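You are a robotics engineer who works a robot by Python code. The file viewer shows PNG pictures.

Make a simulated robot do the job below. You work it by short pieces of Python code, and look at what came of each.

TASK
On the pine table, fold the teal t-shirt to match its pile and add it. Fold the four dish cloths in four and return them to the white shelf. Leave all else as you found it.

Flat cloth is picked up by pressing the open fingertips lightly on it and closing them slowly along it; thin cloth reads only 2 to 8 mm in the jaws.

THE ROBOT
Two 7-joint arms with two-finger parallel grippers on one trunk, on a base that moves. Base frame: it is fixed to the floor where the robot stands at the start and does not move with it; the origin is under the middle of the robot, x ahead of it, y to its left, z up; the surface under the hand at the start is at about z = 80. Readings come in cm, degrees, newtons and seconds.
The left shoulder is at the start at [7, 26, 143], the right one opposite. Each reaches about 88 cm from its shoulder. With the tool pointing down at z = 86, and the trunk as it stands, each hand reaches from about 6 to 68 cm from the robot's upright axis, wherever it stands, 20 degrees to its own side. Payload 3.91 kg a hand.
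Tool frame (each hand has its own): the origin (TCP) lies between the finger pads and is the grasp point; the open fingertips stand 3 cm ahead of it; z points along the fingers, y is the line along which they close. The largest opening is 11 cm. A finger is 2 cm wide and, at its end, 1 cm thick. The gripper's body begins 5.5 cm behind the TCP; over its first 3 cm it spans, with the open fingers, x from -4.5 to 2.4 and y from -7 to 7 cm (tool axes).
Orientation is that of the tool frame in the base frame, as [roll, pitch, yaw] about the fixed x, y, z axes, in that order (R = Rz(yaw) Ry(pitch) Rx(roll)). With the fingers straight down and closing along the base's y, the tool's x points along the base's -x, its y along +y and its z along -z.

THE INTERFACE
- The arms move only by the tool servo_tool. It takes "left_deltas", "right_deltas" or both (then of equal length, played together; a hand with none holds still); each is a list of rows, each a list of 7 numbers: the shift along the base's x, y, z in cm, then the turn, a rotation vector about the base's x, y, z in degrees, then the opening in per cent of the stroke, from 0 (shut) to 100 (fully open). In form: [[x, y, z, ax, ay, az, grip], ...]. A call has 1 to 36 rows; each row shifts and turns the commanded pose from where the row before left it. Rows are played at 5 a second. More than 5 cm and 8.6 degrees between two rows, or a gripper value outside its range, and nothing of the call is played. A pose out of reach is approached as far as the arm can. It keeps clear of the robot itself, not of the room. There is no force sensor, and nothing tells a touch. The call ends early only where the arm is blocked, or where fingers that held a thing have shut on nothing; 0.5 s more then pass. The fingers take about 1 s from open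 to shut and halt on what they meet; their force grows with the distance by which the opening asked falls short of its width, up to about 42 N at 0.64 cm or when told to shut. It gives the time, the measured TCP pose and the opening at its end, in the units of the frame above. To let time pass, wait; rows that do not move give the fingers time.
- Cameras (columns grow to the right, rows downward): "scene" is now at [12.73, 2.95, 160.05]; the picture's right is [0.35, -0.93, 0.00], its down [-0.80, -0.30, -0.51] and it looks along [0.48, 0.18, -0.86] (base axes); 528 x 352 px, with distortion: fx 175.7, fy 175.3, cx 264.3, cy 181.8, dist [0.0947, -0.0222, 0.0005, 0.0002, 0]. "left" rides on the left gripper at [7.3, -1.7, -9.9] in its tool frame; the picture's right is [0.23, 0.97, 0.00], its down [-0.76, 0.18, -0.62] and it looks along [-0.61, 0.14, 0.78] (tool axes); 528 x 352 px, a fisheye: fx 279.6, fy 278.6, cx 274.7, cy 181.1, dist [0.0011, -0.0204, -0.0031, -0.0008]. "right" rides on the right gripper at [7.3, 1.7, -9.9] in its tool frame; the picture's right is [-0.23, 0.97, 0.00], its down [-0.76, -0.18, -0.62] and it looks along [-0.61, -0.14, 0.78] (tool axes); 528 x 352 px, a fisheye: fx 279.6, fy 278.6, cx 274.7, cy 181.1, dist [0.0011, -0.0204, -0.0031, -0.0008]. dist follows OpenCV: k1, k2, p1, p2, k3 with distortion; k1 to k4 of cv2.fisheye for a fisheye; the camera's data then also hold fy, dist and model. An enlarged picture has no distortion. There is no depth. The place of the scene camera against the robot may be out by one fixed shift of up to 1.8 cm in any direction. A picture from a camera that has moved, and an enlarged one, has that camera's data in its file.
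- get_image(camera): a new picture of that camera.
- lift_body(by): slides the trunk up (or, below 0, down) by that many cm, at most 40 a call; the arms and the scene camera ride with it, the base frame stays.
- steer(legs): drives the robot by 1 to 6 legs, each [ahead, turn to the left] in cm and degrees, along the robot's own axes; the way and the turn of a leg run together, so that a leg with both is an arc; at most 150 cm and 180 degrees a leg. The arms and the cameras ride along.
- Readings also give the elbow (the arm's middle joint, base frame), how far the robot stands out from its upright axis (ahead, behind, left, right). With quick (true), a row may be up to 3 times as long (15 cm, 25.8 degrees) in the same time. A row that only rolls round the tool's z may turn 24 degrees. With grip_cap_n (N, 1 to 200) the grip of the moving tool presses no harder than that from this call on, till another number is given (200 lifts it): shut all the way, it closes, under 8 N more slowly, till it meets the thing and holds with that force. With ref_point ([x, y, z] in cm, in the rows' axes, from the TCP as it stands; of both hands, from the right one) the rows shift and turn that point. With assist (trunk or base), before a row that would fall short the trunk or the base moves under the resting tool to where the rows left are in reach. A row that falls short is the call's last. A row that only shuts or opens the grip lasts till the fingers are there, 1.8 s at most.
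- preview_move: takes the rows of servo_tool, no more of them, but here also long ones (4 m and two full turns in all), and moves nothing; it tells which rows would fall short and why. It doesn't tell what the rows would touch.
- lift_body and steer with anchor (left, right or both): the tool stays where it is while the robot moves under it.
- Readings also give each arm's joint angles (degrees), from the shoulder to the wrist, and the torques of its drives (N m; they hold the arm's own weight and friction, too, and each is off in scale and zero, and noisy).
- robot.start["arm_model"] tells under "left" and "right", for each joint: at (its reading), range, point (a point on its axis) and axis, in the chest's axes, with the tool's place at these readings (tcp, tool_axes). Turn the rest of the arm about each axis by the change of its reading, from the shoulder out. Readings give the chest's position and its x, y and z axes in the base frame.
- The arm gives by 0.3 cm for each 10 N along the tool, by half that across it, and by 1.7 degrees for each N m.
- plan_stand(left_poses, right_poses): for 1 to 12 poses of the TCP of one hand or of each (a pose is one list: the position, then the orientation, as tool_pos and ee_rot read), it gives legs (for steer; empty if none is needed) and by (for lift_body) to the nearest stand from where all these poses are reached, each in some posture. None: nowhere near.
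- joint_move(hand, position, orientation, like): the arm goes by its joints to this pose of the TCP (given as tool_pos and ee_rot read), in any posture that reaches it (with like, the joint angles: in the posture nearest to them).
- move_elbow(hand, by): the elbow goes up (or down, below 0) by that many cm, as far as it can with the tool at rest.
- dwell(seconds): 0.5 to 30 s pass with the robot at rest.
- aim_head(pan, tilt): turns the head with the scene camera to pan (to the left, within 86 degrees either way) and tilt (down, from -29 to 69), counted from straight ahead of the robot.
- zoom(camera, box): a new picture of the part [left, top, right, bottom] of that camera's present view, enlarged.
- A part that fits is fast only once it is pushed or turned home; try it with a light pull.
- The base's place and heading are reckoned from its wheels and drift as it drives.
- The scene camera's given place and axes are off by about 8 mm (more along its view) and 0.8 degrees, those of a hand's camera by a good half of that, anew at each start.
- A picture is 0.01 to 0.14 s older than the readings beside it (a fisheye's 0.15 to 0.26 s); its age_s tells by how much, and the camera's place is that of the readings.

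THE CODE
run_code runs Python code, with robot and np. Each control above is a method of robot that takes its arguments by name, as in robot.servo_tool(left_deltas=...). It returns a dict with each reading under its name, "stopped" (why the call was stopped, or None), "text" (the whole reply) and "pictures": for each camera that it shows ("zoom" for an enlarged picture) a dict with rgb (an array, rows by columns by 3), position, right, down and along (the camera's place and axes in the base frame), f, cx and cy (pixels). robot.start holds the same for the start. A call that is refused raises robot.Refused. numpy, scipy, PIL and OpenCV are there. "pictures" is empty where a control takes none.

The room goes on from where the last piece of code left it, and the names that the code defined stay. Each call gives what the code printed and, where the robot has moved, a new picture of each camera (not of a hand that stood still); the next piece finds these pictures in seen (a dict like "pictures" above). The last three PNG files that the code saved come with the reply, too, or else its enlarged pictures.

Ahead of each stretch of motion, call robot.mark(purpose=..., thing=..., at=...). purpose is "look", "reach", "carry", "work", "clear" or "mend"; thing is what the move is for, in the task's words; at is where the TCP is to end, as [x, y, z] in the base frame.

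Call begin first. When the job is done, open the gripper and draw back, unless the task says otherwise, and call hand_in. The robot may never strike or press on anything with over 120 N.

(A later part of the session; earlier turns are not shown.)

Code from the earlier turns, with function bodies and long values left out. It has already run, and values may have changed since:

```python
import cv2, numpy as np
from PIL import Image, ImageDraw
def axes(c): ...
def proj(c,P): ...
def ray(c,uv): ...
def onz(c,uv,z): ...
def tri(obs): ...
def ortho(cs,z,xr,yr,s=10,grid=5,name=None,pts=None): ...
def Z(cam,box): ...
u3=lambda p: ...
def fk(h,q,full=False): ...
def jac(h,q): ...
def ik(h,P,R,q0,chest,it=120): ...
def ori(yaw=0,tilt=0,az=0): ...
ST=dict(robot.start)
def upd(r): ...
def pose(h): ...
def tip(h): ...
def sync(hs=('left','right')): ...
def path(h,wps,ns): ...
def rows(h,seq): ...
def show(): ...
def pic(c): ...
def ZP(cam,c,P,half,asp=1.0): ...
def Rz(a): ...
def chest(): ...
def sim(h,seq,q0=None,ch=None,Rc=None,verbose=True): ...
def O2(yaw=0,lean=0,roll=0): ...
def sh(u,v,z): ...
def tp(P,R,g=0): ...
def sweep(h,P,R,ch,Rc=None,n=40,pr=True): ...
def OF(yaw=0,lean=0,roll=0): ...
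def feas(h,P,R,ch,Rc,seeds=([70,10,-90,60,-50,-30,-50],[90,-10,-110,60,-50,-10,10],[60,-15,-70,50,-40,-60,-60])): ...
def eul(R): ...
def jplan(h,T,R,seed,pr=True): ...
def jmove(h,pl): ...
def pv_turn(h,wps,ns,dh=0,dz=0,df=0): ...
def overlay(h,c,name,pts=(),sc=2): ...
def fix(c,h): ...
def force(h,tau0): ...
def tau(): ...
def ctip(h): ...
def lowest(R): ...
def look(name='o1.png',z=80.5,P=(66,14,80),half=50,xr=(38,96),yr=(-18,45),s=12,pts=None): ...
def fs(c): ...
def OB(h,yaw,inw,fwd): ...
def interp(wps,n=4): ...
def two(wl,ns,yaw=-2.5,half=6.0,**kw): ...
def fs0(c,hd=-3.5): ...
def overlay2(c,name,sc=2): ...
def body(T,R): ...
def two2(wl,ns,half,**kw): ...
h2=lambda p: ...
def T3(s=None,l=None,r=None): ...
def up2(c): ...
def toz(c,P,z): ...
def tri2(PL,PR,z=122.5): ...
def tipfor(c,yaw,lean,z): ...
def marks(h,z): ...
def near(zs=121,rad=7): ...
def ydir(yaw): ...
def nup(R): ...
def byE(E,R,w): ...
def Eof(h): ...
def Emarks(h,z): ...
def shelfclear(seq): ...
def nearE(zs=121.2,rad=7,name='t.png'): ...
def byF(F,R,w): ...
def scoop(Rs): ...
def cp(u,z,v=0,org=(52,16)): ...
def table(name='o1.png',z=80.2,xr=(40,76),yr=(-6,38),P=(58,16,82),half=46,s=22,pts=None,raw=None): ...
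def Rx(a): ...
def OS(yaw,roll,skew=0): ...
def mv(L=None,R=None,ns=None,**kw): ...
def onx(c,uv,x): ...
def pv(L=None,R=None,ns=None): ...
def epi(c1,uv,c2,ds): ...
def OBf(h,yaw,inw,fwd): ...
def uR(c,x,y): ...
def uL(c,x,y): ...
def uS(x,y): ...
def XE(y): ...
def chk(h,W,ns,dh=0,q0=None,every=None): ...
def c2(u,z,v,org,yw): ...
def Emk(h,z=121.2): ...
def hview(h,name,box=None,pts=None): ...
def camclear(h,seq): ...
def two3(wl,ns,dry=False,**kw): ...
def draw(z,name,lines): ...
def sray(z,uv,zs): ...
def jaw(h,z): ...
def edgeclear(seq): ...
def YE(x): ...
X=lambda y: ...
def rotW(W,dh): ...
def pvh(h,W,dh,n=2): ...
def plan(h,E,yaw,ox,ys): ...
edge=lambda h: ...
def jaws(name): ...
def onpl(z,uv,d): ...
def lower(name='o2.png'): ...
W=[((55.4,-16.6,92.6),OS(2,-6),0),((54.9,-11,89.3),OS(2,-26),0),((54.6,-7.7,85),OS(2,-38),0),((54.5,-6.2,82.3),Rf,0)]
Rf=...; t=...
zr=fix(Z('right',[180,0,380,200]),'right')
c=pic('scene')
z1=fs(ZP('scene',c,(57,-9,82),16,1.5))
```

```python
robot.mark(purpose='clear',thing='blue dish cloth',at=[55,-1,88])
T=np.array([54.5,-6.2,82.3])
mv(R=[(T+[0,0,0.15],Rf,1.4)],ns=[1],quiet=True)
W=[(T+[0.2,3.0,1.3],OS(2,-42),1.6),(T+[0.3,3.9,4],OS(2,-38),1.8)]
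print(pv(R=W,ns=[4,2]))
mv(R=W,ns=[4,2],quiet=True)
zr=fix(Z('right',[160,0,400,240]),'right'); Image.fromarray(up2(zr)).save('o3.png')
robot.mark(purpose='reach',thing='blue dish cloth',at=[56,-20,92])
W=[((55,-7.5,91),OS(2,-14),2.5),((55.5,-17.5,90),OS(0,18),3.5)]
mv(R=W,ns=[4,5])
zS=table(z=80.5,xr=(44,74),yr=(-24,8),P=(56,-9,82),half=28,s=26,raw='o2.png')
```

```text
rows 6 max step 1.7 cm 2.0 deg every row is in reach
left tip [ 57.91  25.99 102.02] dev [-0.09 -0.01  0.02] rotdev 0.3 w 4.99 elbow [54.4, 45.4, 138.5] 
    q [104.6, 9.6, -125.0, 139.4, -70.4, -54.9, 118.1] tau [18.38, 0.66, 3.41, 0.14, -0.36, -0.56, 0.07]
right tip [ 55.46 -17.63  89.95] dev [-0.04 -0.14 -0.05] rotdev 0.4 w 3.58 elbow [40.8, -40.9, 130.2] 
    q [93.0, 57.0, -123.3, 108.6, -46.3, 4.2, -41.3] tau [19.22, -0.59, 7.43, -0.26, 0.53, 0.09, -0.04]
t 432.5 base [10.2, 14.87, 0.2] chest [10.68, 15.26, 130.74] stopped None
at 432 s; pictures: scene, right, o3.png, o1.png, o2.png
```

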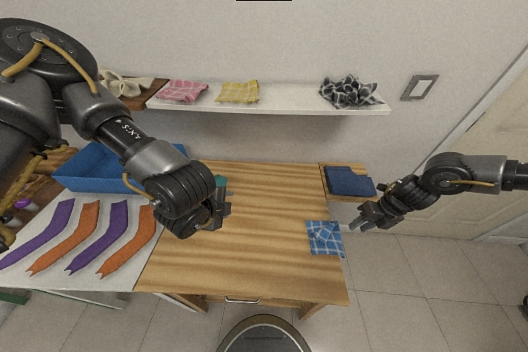

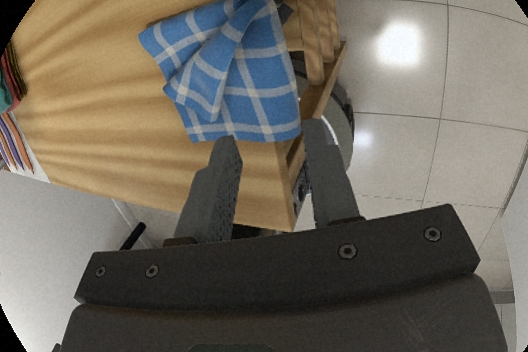

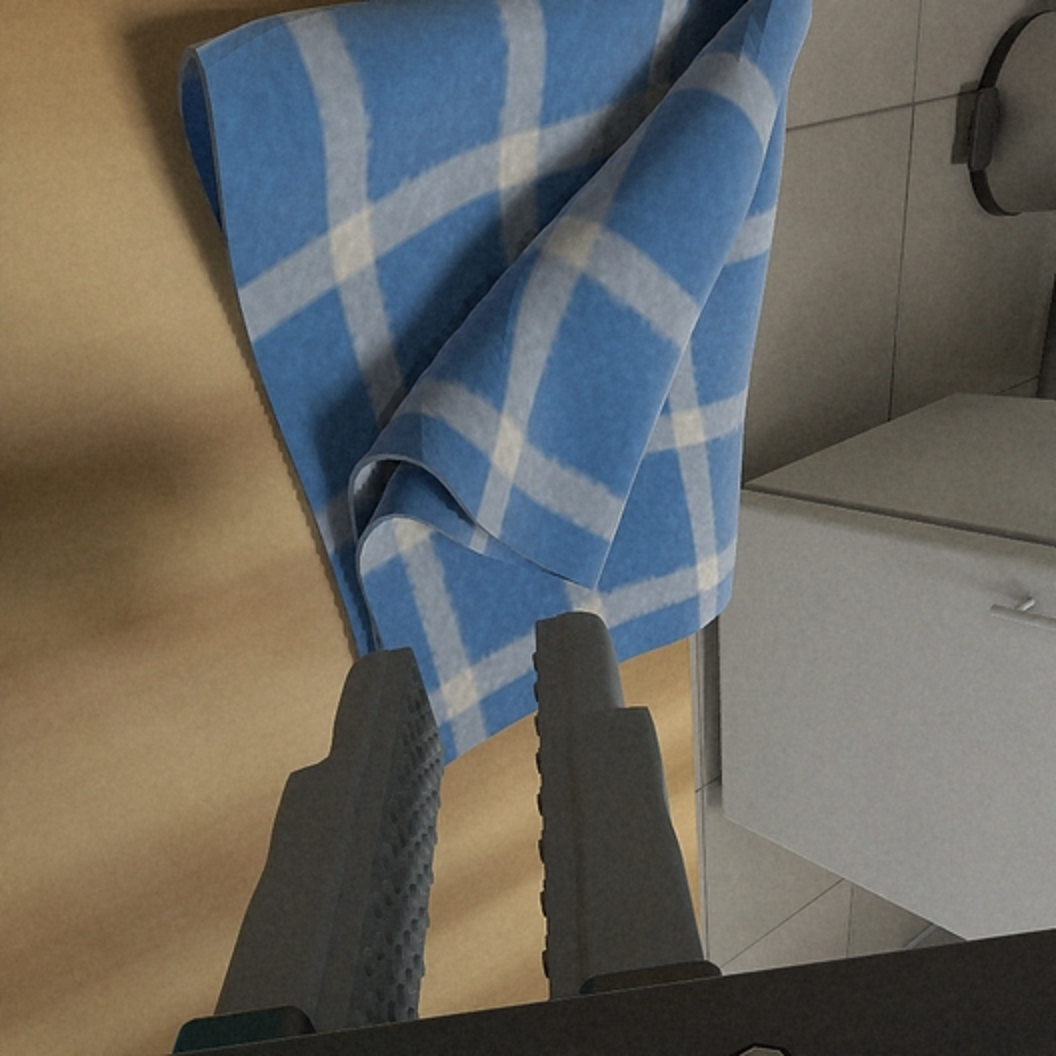

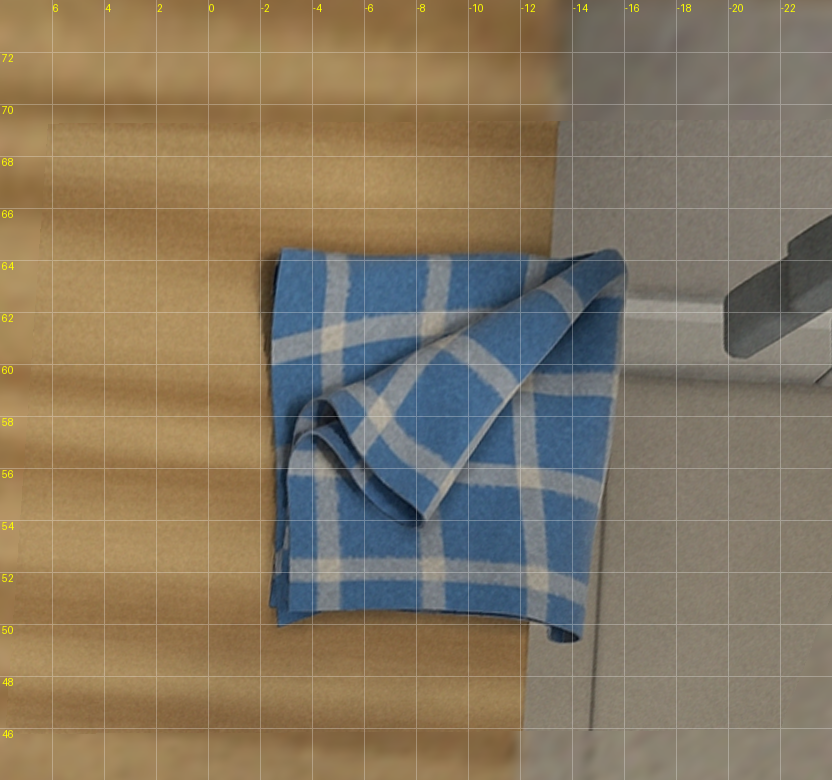

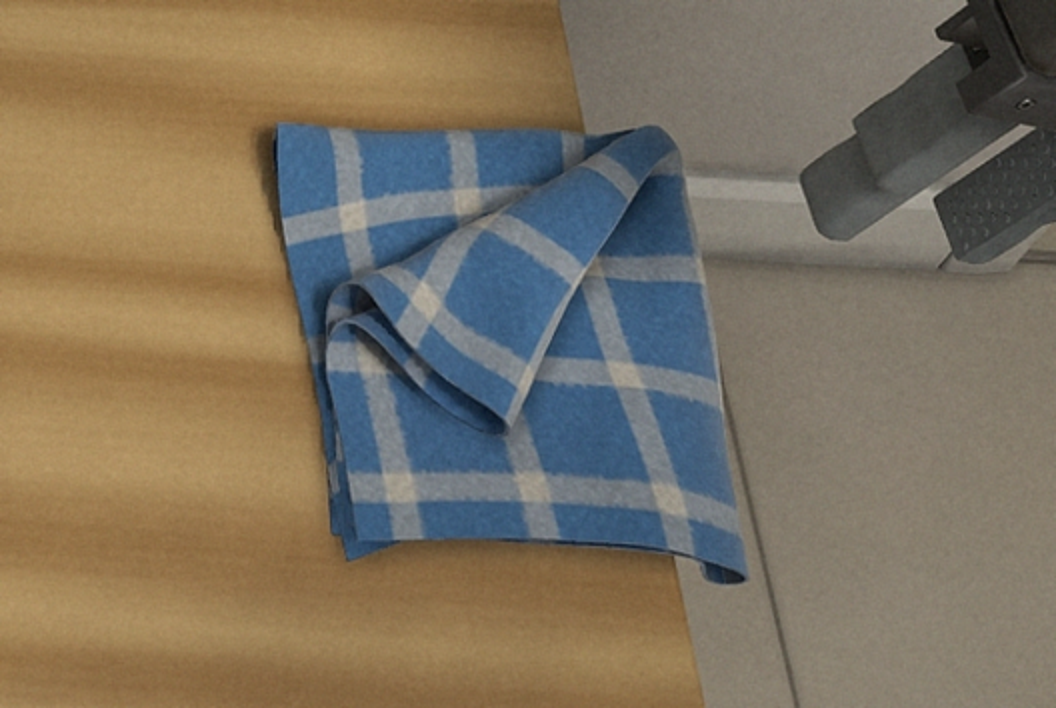

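```python
robot.mark(purpose='reach',thing='blue dish cloth',at=[56,-21,80.5])
Rq=OS(-5,85); xc=56.3
W=[((55.9,-20,84.5),OS(-4,55),5),((xc,-18,80.2),Rq,6)]
print(pv(R=W,ns=[5,4]))
mv(R=W,ns=[5,4])
cr=pic('right'); overlay('right',fix(cr,'right'),'o1.png',pts=[(xc,-15.5,z) for z in (78,79,80,81,82)])
```

```text
rows 9 max step 1.8 cm 7.5 deg every row is in reach
left tip [ 57.91  25.97 102.01] dev [-0.09 -0.04  0.01] rotdev 0.3 w 4.99 elbow [54.4, 45.4, 138.5] 
    q [104.6, 9.6, -125.0, 139.4, -70.4, -54.9, 118.1] tau [18.95, 0.95, 4.17, -0.07, -0.34, -0.56, 0.12]
right tip [ 56.16 -18.14  80.18] dev [-0.15 -0.14 -0.02] rotdev 0.2 w 6.08 elbow [35.6, -33.5, 106.2] 
    q [35.7, 41.8, -88.2, 35.4, 3.6, 89.3, -49.4] tau [17.42, 12.44, 3.45, -0.76, 0.66, 0.4, -0.05]
t 435.1 base [10.19, 14.87, 0.2] chest [10.68, 15.23, 130.74] stopped None
at 435 s; pictures: scene, right, o1.png
```

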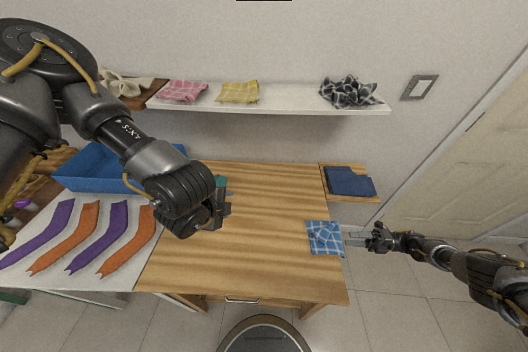

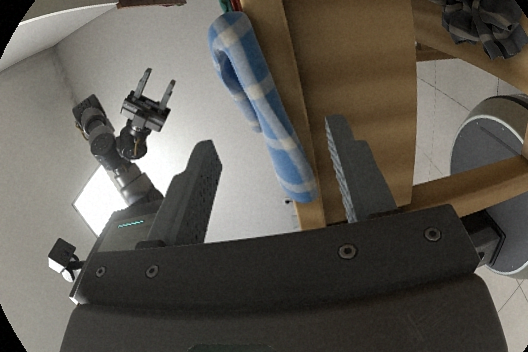

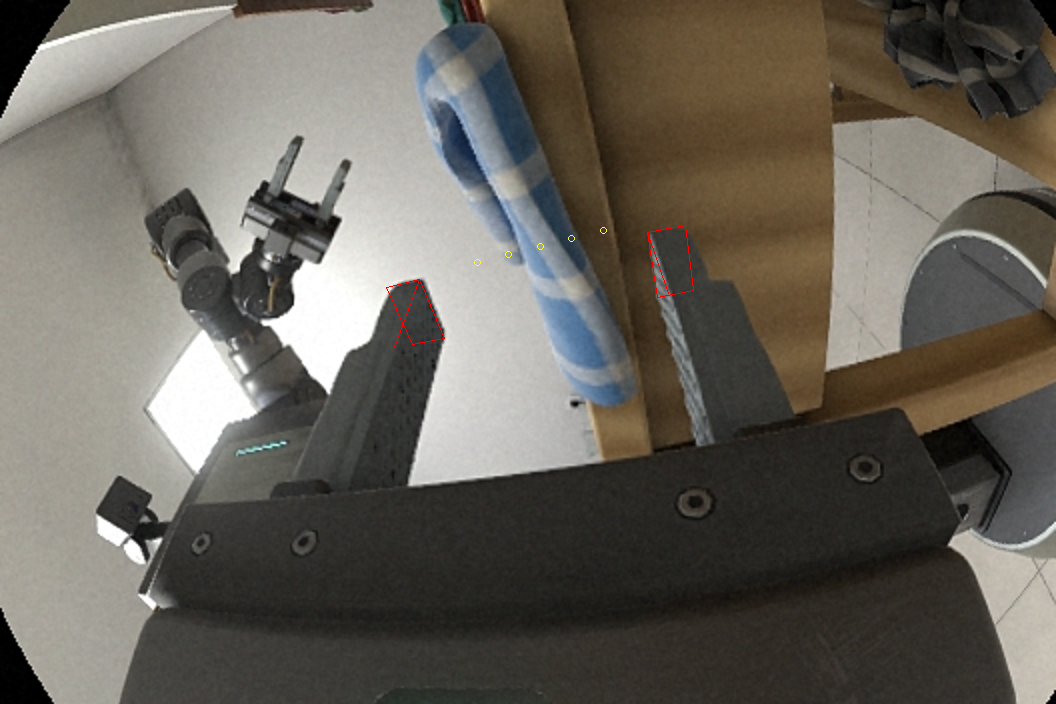

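```python
robot.mark(purpose='reach',thing='blue dish cloth',at=[56,-17,80.6])
W=[byF([xc+0.1,-13.7,77.4],Rq,5.8),byF([xc+0.1,-13.62,78.7],Rq,4.4),byF([xc+0.1,-13.9,79.8],Rq,2.8),byF([xc+0.1,-13.9,80.3],Rq,0),(None,None,0)]
print(edgeclear(path('right',W,[3,2,2,4,2])))
mv(R=W,ns=[3,2,2,4,2],quiet=True); print(ST['right_width'])
zr=hview('right','o1.png'); assert ST['right_width']>0.33
robot.mark(purpose='carry',thing='blue dish cloth',at=[73,4,132])
W=[((56.2,-15.3,85),OS(-5,70),0),((56.5,-14.5,93),OS(-12,50),0),((61,-10,107),OS(-40,40),0),((68,-2,121),OS(-70,38),0),((74.5,4,129.5),OS(-93,38),0)]
mv(R=W,ns=[3,4,5,5,4])
c=pic('scene'); zz=fs(ZP('scene',c,(75,4,123),40,1.5)); Image.fromarray(up2(zz)).save('o2.png')
cr=pic('right'); Image.fromarray(np.rot90(up2(cr),-1).copy()).save('o3.png')
```

```text
[2.6 0.9 0.3 0.2 0.2 0.3 0.5 0.5 0.5 0.5 0.6 0.6 0.6]
0.35
left tip [ 57.9   25.95 102.02] dev [-0.1  -0.06  0.02] rotdev 0.3 w 4.99 elbow [54.5, 45.4, 138.5] 
    q [104.4, 9.7, -125.0, 139.3, -70.4, -55.1, 118.0] tau [19.1, 0.4, 3.97, -0.06, -0.37, -0.5, 0.15]
right tip [ 74.47   3.94 129.45] dev [-0.03 -0.07 -0.05] rotdev 0.2 w 0.34 elbow [45.9, -16.1, 155.8] 
    q [133.4, 12.7, -113.0, 96.5, -69.7, 2.6, 85.7] tau [22.77, 2.66, 6.43, -3.78, 0.22, -0.51, 0.05]
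t 443.3 base [10.2, 14.87, 0.2] chest [10.69, 15.2, 130.86] stopped None
at 444 s; pictures: scene, right, o1.png, o2.png, o3.png
```

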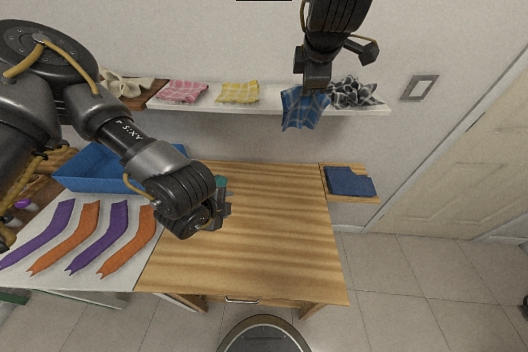

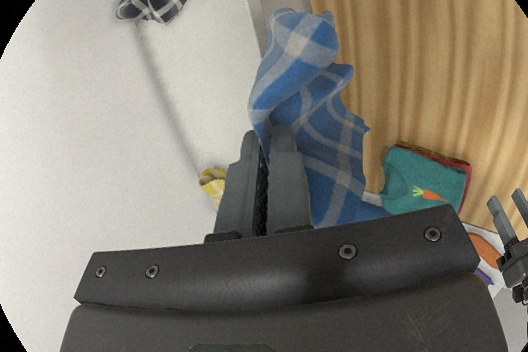

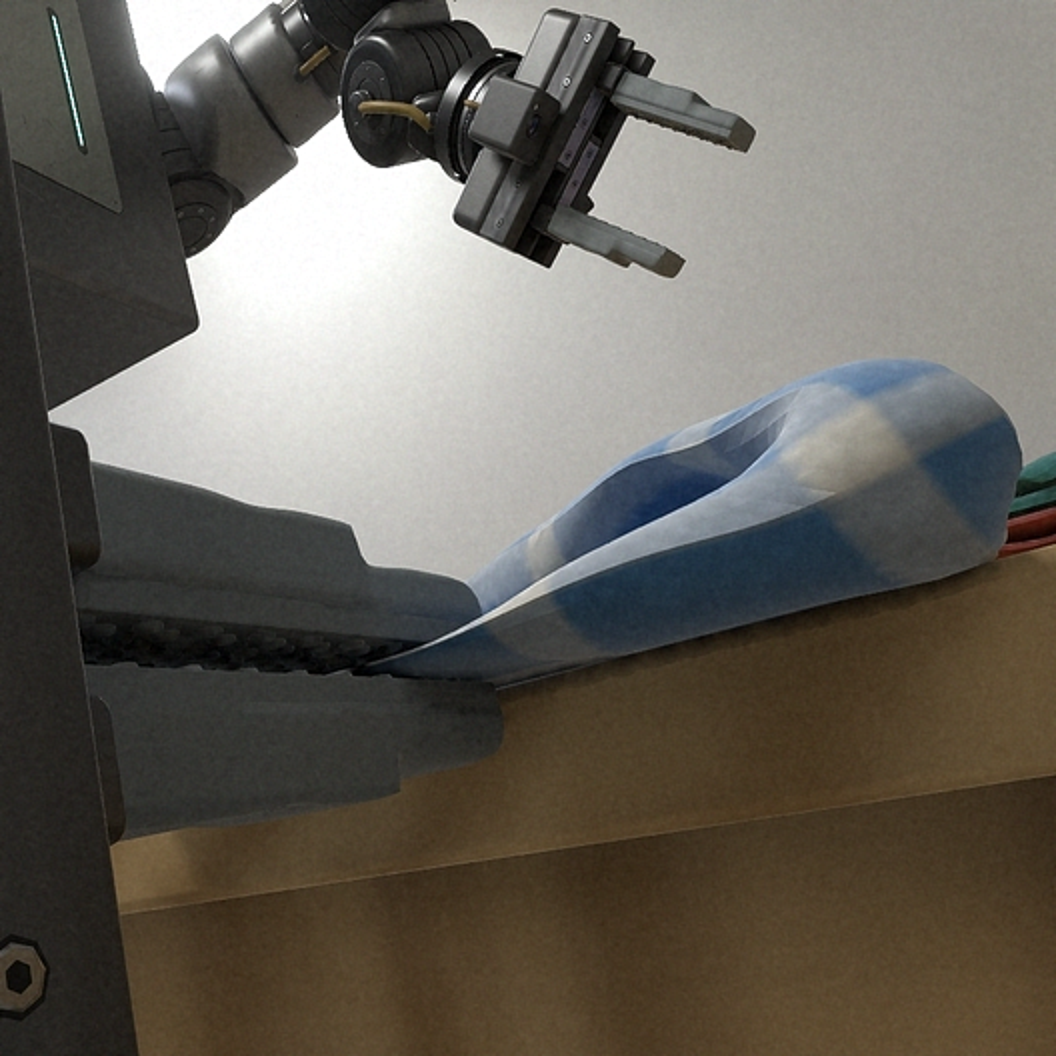

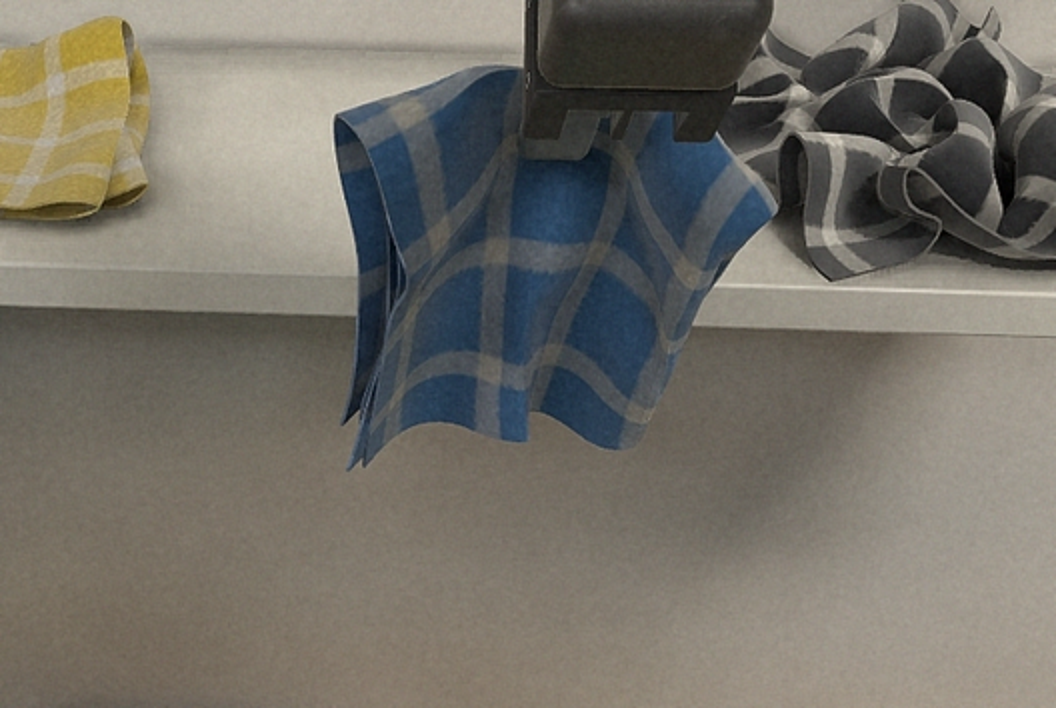

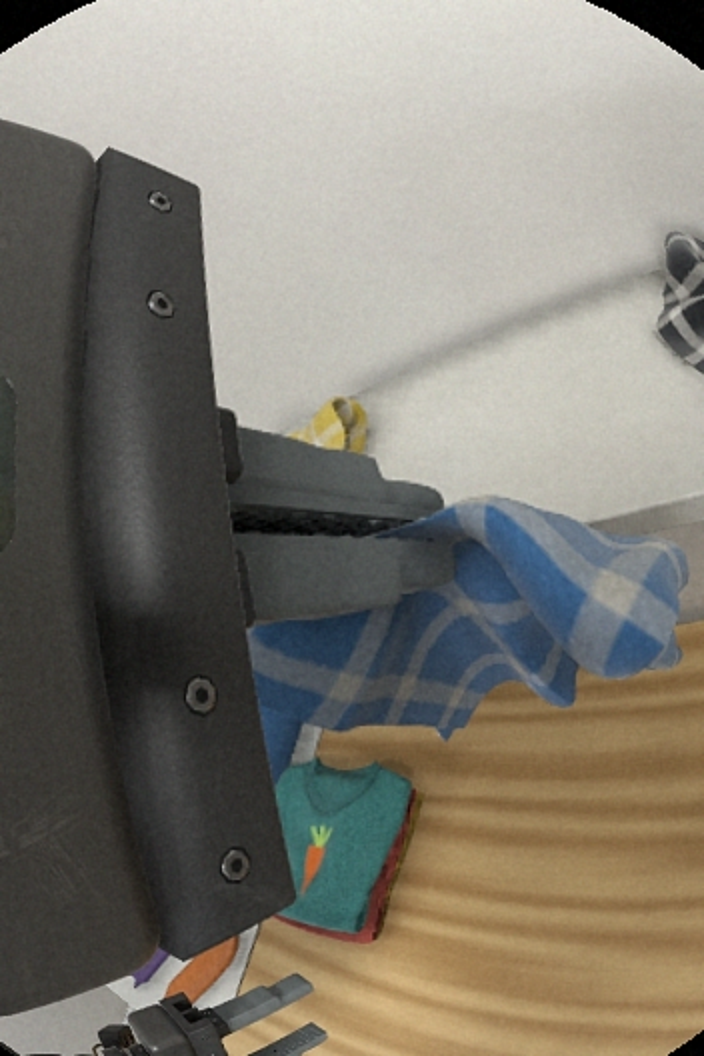

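```python
zr=fix(Z('right',[230,0,390,160]),'right'); Image.fromarray(np.rot90(up2(zr),-1).copy()).save('o1.png')
z1=fs(ZP('scene',c,(75,0,123),24,1.5)); Image.fromarray(np.clip(up2(z1)*1.5,0,255).astype(np.uint8)).save('o2.png')
cl=pic('left'); print(proj(cl,np.array([76,2,122.])),cl['position'],zr['position'])
```

```text
[433.73 301.53] [ 50.12  36.2  109.61] [ 64.69  -2.89 138.28]
at 444 s; pictures: o1.png, o2.png
```

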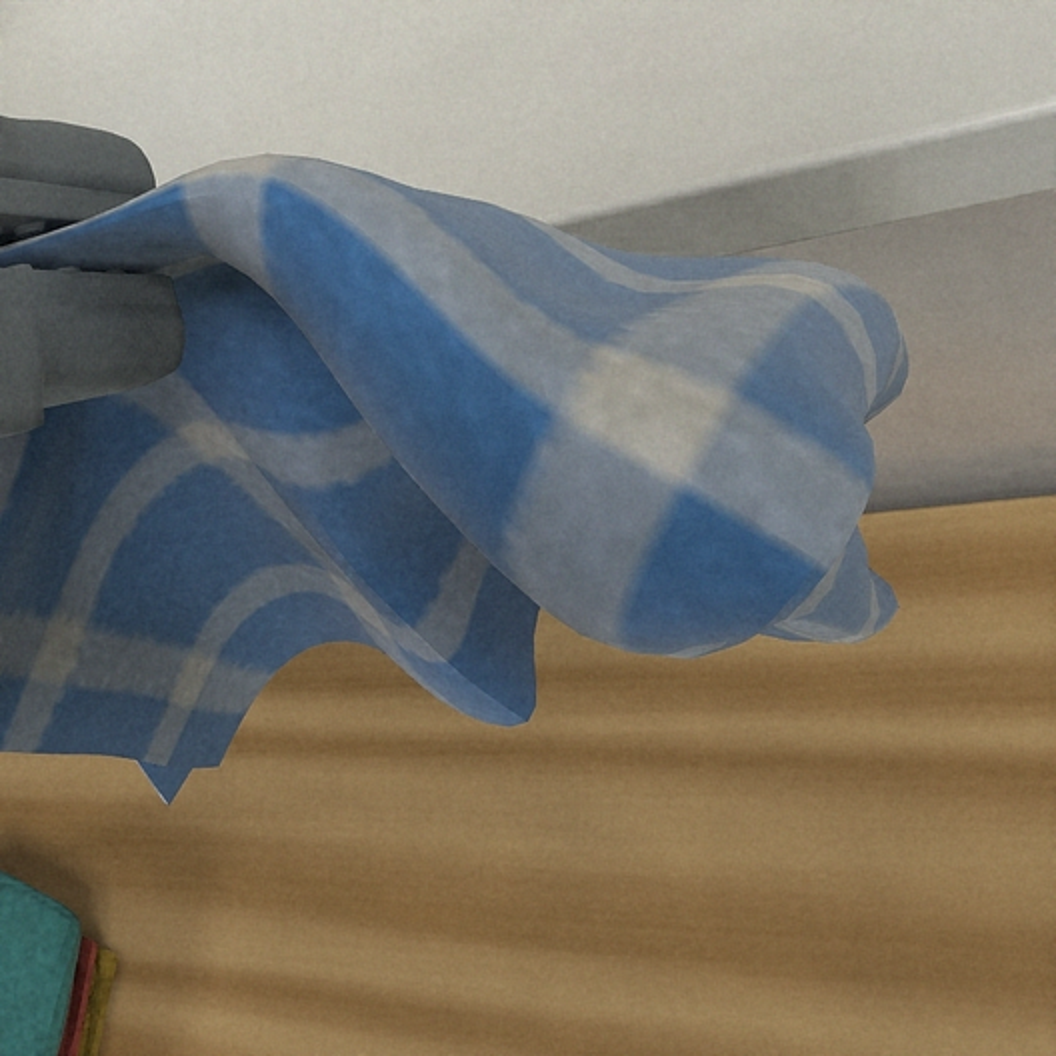

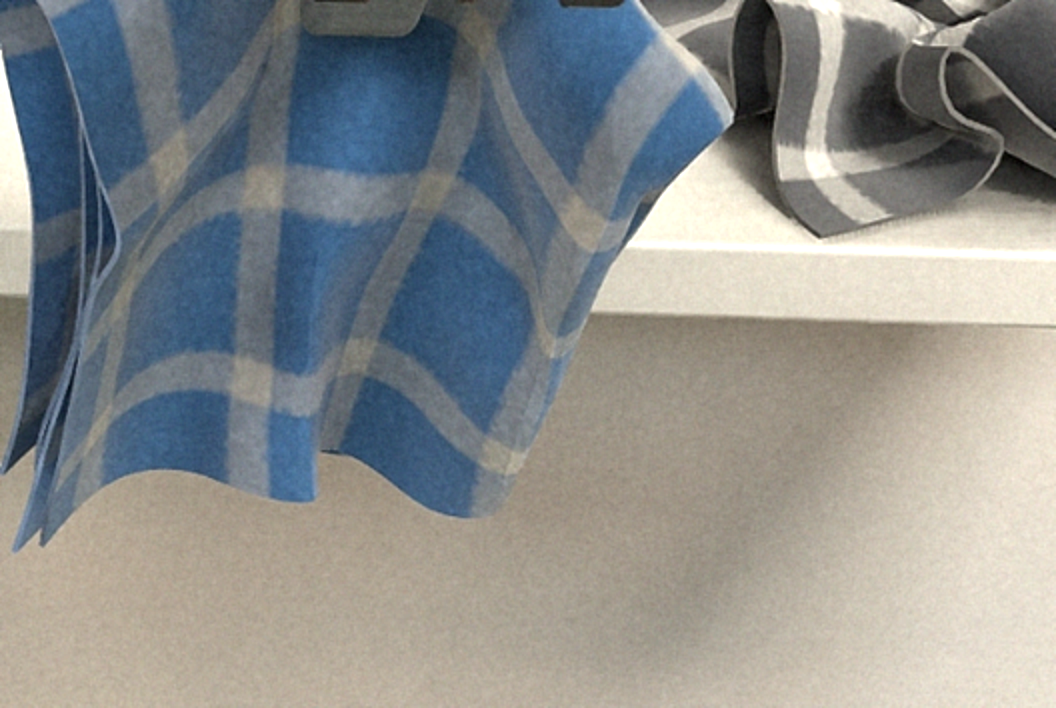

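```python
robot.mark(purpose='carry',thing='blue dish cloth',at=[91,5,126.5])
W2=[((76.5,2.8,127),OS(-93,38),0),((82,3.8,125),OS(-93,39),0),((87.5,4.8,124.5),OS(-93,41),0),((93.2,4.8,124.4),OS(-93,43),0)]
mv(R=W2,ns=[3,5,4,4])
c=pic('scene'); zz=fs(ZP('scene',c,(89,4,122),26,1.5)); Image.fromarray(up2(zz)).save('o3.png')
cr=pic('right'); Image.fromarray(np.rot90(up2(cr),-1).copy()).save('o2.png')
```

```text
left tip [ 57.89  25.99 102.02] dev [-0.11 -0.02  0.02] rotdev 0.3 w 4.99 elbow [54.5, 45.4, 138.5] 
    q [104.3, 9.7, -125.1, 139.3, -70.3, -55.1, 117.9] tau [19.32, 0.9, 3.71, -0.03, -0.48, -0.57, 0.09]
right tip [ 93.17   4.58 124.38] dev [-0.04 -0.22 -0.03] rotdev 0.4 w 0.34 elbow [52.6, -6.6, 145.4] 
    q [115.3, -2.1, -124.9, 46.3, -54.6, 7.2, 58.9] tau [29.69, 3.2, 3.92, -3.94, 0.82, -0.48, -0.01]
t 448.4 base [10.2, 14.87, 0.2] chest [10.66, 15.24, 130.91] stopped None
at 448 s; pictures: scene, right, o3.png, o2.png
```

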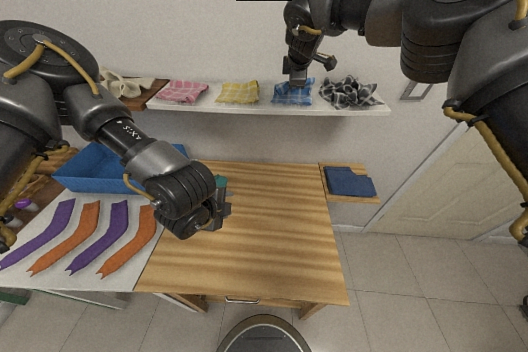

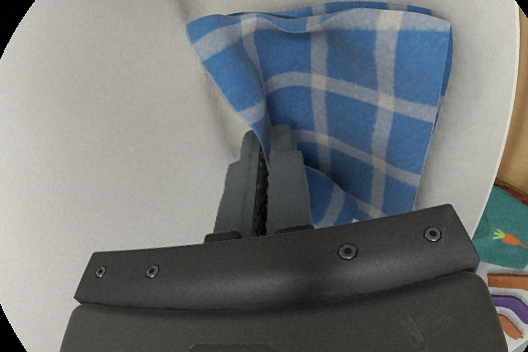

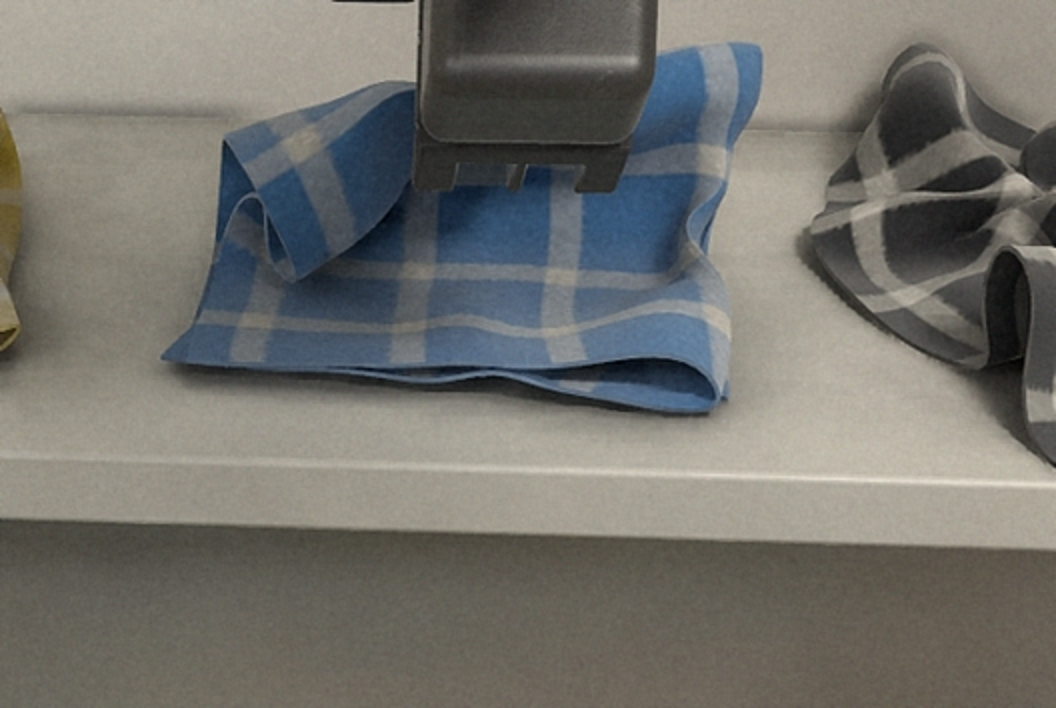

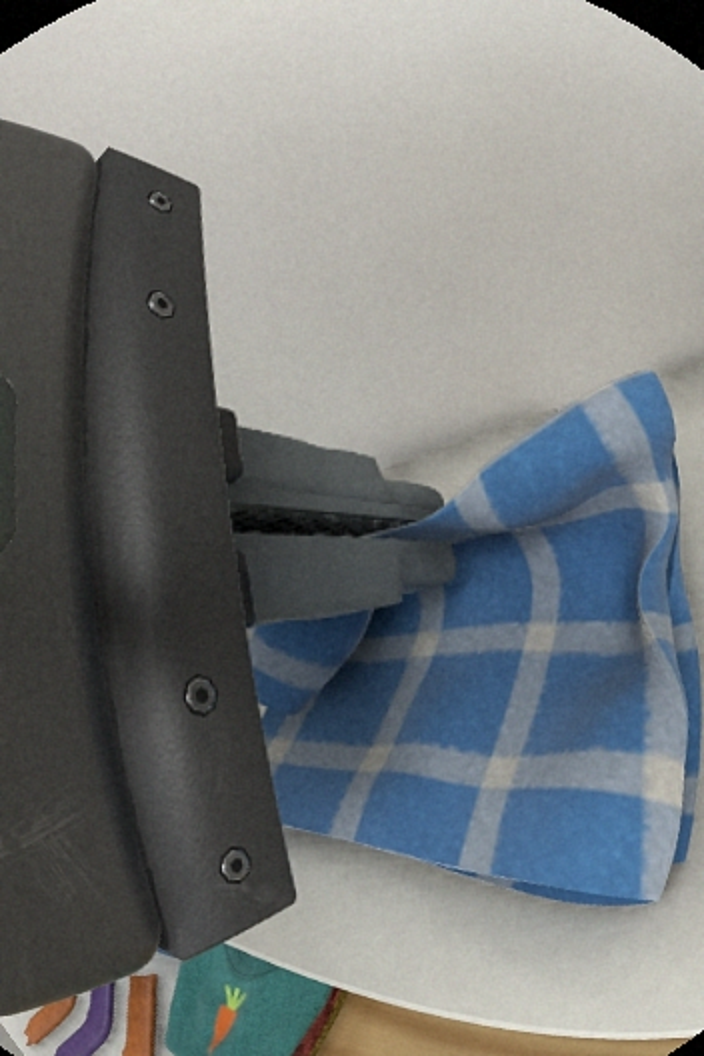

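```python
robot.mark(purpose='clear',thing='blue dish cloth',at=[88,3,134])
W=[byF([93.6,4.8,125.0],OS(-93,42),0.0),byF([93.9,4.9,125.4],OS(-93,46),2.2),byF([94.6,5.3,126.8],OS(-93,53),4),byF([95.0,5.3,129.2],OS(-93,60),5),((90,2,133),OS(-90,60),6)]
print(pv(R=W,ns=[2,2,3,3,3]))
mv(R=W,ns=[2,2,3,3,3])
c=pic('scene'); zz=fs(ZP('scene',c,(89,4,122),26,1.5)); Image.fromarray(up2(zz)).save('o3.png')
```

```text
rows 13 max step 3.5 cm 2.3 deg every row is in reach
left tip [ 57.92  26.01 102.  ] dev [-0.08  0.01  0.  ] rotdev 0.3 w 4.99 elbow [54.5, 45.4, 138.5] 
    q [104.3, 9.7, -125.1, 139.3, -70.4, -55.1, 117.9] tau [19.01, 0.88, 3.91, 0.4, -0.44, -0.59, 0.0]
right tip [ 89.99   1.81 132.99] dev [-0.01 -0.2  -0.01] rotdev 0.1 w 6.05 elbow [49.3, -16.1, 151.4] 
    q [125.4, 12.5, -120.0, 77.2, -50.7, -16.2, 65.8] tau [27.22, 1.07, 6.16, -4.27, 0.65, -0.64, -0.01]
t 452.2 base [10.2, 14.87, 0.2] chest [10.71, 15.28, 130.91] stopped None
at 452 s; pictures: scene, right, o3.png
```

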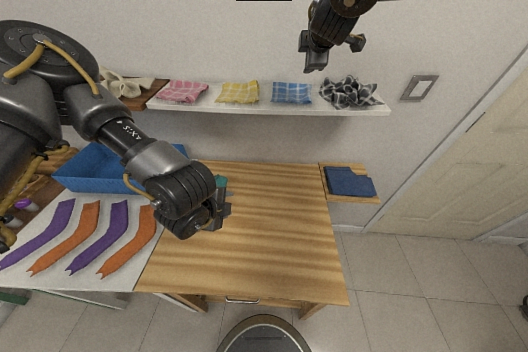

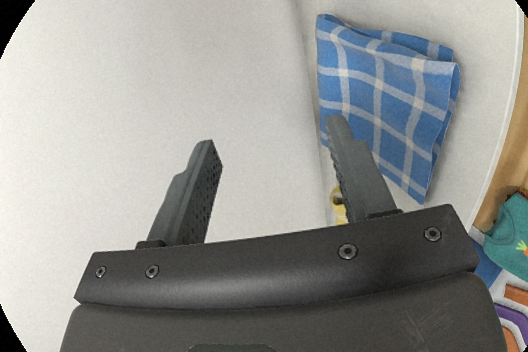

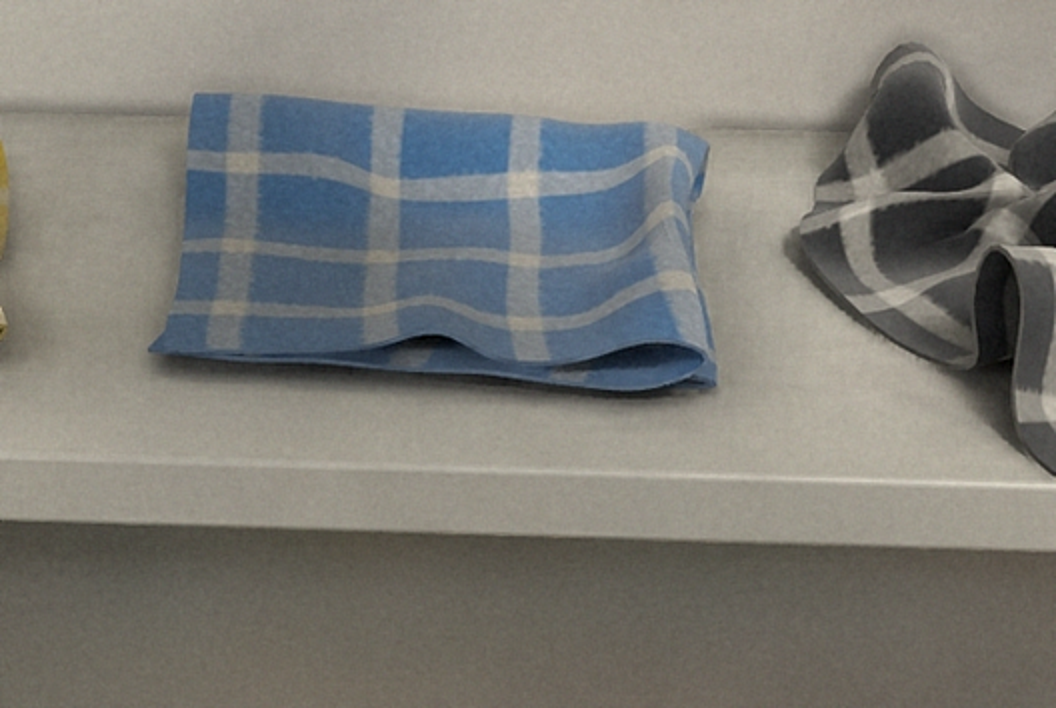

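```python
z1=fs(ZP('scene',c,(89,-15,123),26,1.5)); Image.fromarray(np.clip(up2(z1)*1.3,0,255).astype(np.uint8)).save('o2.png')
ortho([z1],121.15,(76,104),(-32,0),s=28,grid=2,name='o1.png')
for dh in (0,-3,-6):
    for yaw in (-20,-30):
        W=plan('left',(86.8,-8.3),yaw,51,-15); s=path('left',W,[8]*len(W)); o=sim('left',s,Rc=Rz(dh)@chest()[1]); print(dh,yaw,[round(max(a[1] for a in o[8*k:8*k+8]),1) for k in range(len(W))],min(a[0][1] for a in o).round(0))
```

```text
0 -20 [np.float64(0.0), np.float64(0.1), np.float64(0.0), np.float64(3.0), np.float64(4.3), np.float64(11.8), np.float64(10.9), np.float64(0.0)] -21.0
0 -30 [np.float64(0.0), np.float64(0.0), np.float64(0.0), np.float64(1.1), np.float64(0.5), np.float64(0.0), np.float64(0.0), np.float64(0.0)] -21.0
-3 -20 [np.float64(0.0), np.float64(0.0), np.float64(0.0), np.float64(0.0), np.float64(0.0), np.float64(0.0), np.float64(0.0), np.float64(0.0)] -21.0
-3 -30 [np.float64(0.0), np.float64(0.0), np.float64(0.0), np.float64(0.0), np.float64(0.0), np.float64(0.0), np.float64(0.0), np.float64(0.0)] -20.0
-6 -20 [np.float64(0.0), np.float64(0.0), np.float64(0.0), np.float64(0.0), np.float64(0.0), np.float64(0.0), np.float64(0.0), np.float64(0.0)] -19.0
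-6 -30 [np.float64(0.0), np.float64(0.0), np.float64(0.0), np.float64(0.0), np.float64(0.0), np.float64(0.0), np.float64(0.0), np.float64(0.0)] -17.0
at 452 s; pictures: o2.png, o1.png
```

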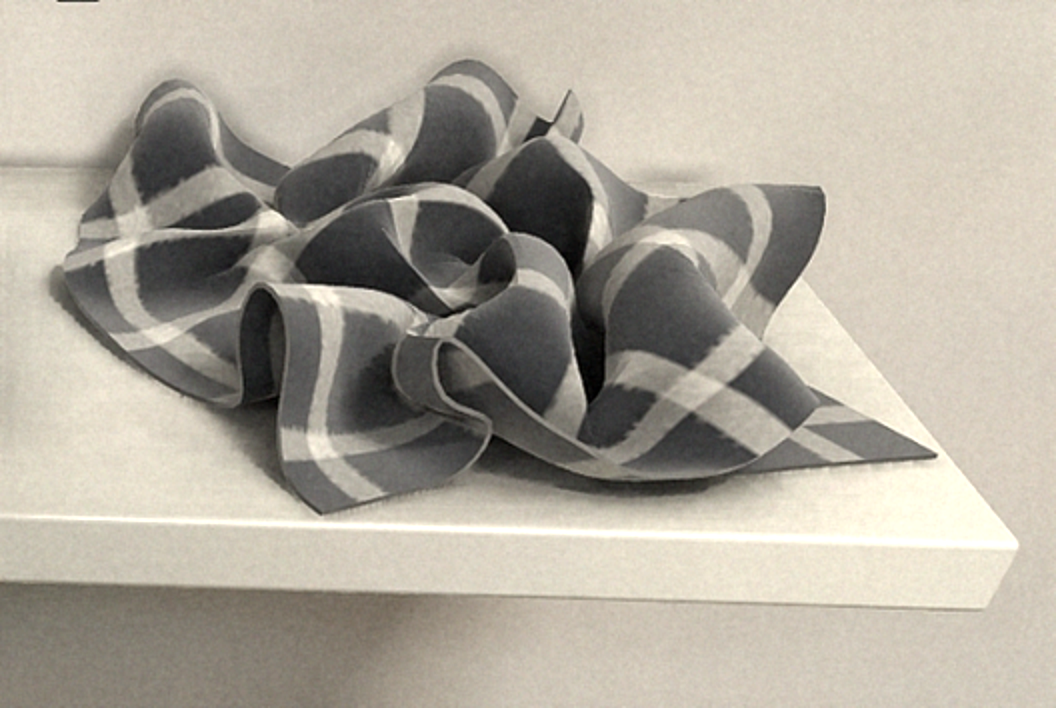

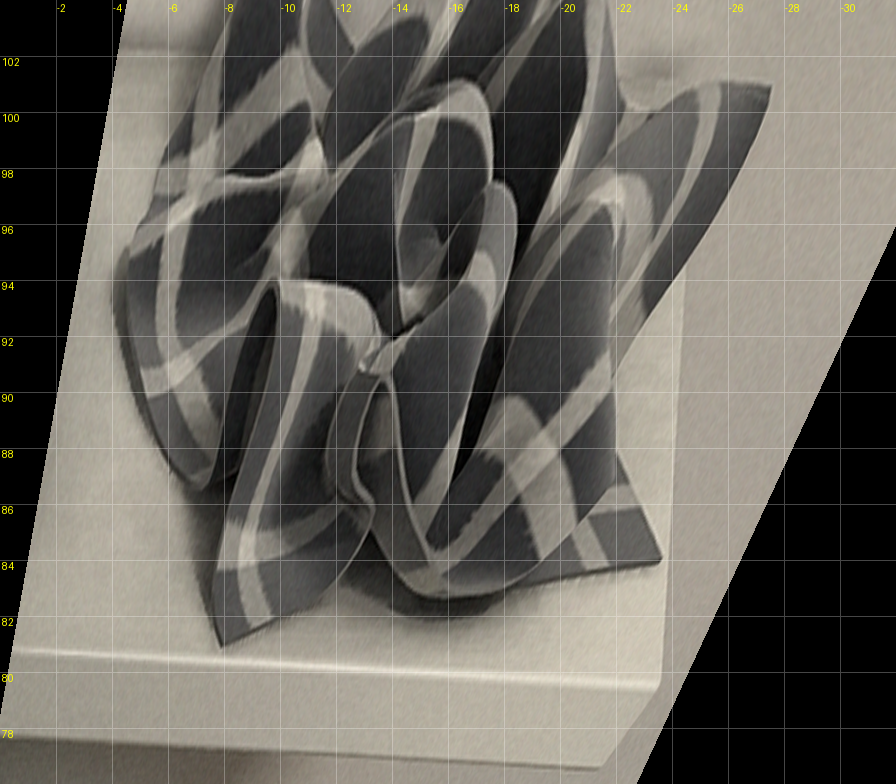

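```python
robot.mark(purpose='reach',thing='black dish cloth',at=[75,-3,125])
RL=OBf('left',-28,0,62); RR=OBf('right',18,0,60)
Lw=[((64,17,110),OBf('left',-16,4,50),6.5),((70,6,119),OBf('left',-25,0,58),8),((76.5,-4.5,123.5),RL,9)]
Rw=[((82,-8,132),OBf('right',3,0,60),7),((78,-19,129),OBf('right',12,0,60),8),((77.5,-25,124.5),RR,9)]
print(pv(L=Lw+[byE([84,-9.2,121],RL,9),byE([81.3,-9,121],OBf('left',-28,0,76),0)],R=Rw+[byE([87,-23.5,121],RR,9),byE([80.2,-23.5,121],OBf('right',18,0,76),0)],ns=[4,4,4,4,4]))
for h,w in (('left',Lw),('right',Rw)): s=path(h,w,[4,4,4]); print(shelfclear(s).min(),camclear(h,s).min())
mv(L=Lw,R=Rw,ns=[4,4,4])
cl=pic('left'); cr=pic('right')
zl=fix(ZP('left',cl,(85,-10,122),58,1.0),'left'); Image.fromarray(np.clip(np.rot90(up2(zl),1)*1.3,0,255).astype(np.uint8)).save('o1.png')
zr=fix(ZP('right',cr,(86,-22,122),62,1.0),'right'); Image.fromarray(np.clip(np.rot90(up2(zr),-1)*1.3,0,255).astype(np.uint8)).save('o2.png')
```

```text
rows 20 max step 3.9 cm 4.0 deg every row is in reach
6.7 12.5
4.8 11.7
left tip [ 76.44  -4.56 123.44] dev [-0.06 -0.06 -0.06] rotdev 0.2 w 8.99 elbow [51.3, 30.6, 144.4] 
    q [113.2, -12.2, -105.6, 79.1, -46.8, -30.3, 62.1] tau [21.61, 4.01, 5.69, -3.26, 0.47, -0.81, 0.11]
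right tip [ 77.49 -25.25 124.46] dev [-0.02 -0.25 -0.05] rotdev 0.3 w 9.04 elbow [32.5, -44.6, 139.6] 
    q [126.6, 67.6, -122.7, 105.7, -31.1, -7.7, 19.7] tau [17.79, -9.89, 9.94, -2.02, 1.66, -0.3, 0.01]
t 455.8 base [10.2, 14.87, 0.2] chest [10.67, 15.26, 130.87] stopped None
at 456 s; pictures: scene, right, left, o1.png, o2.png
```

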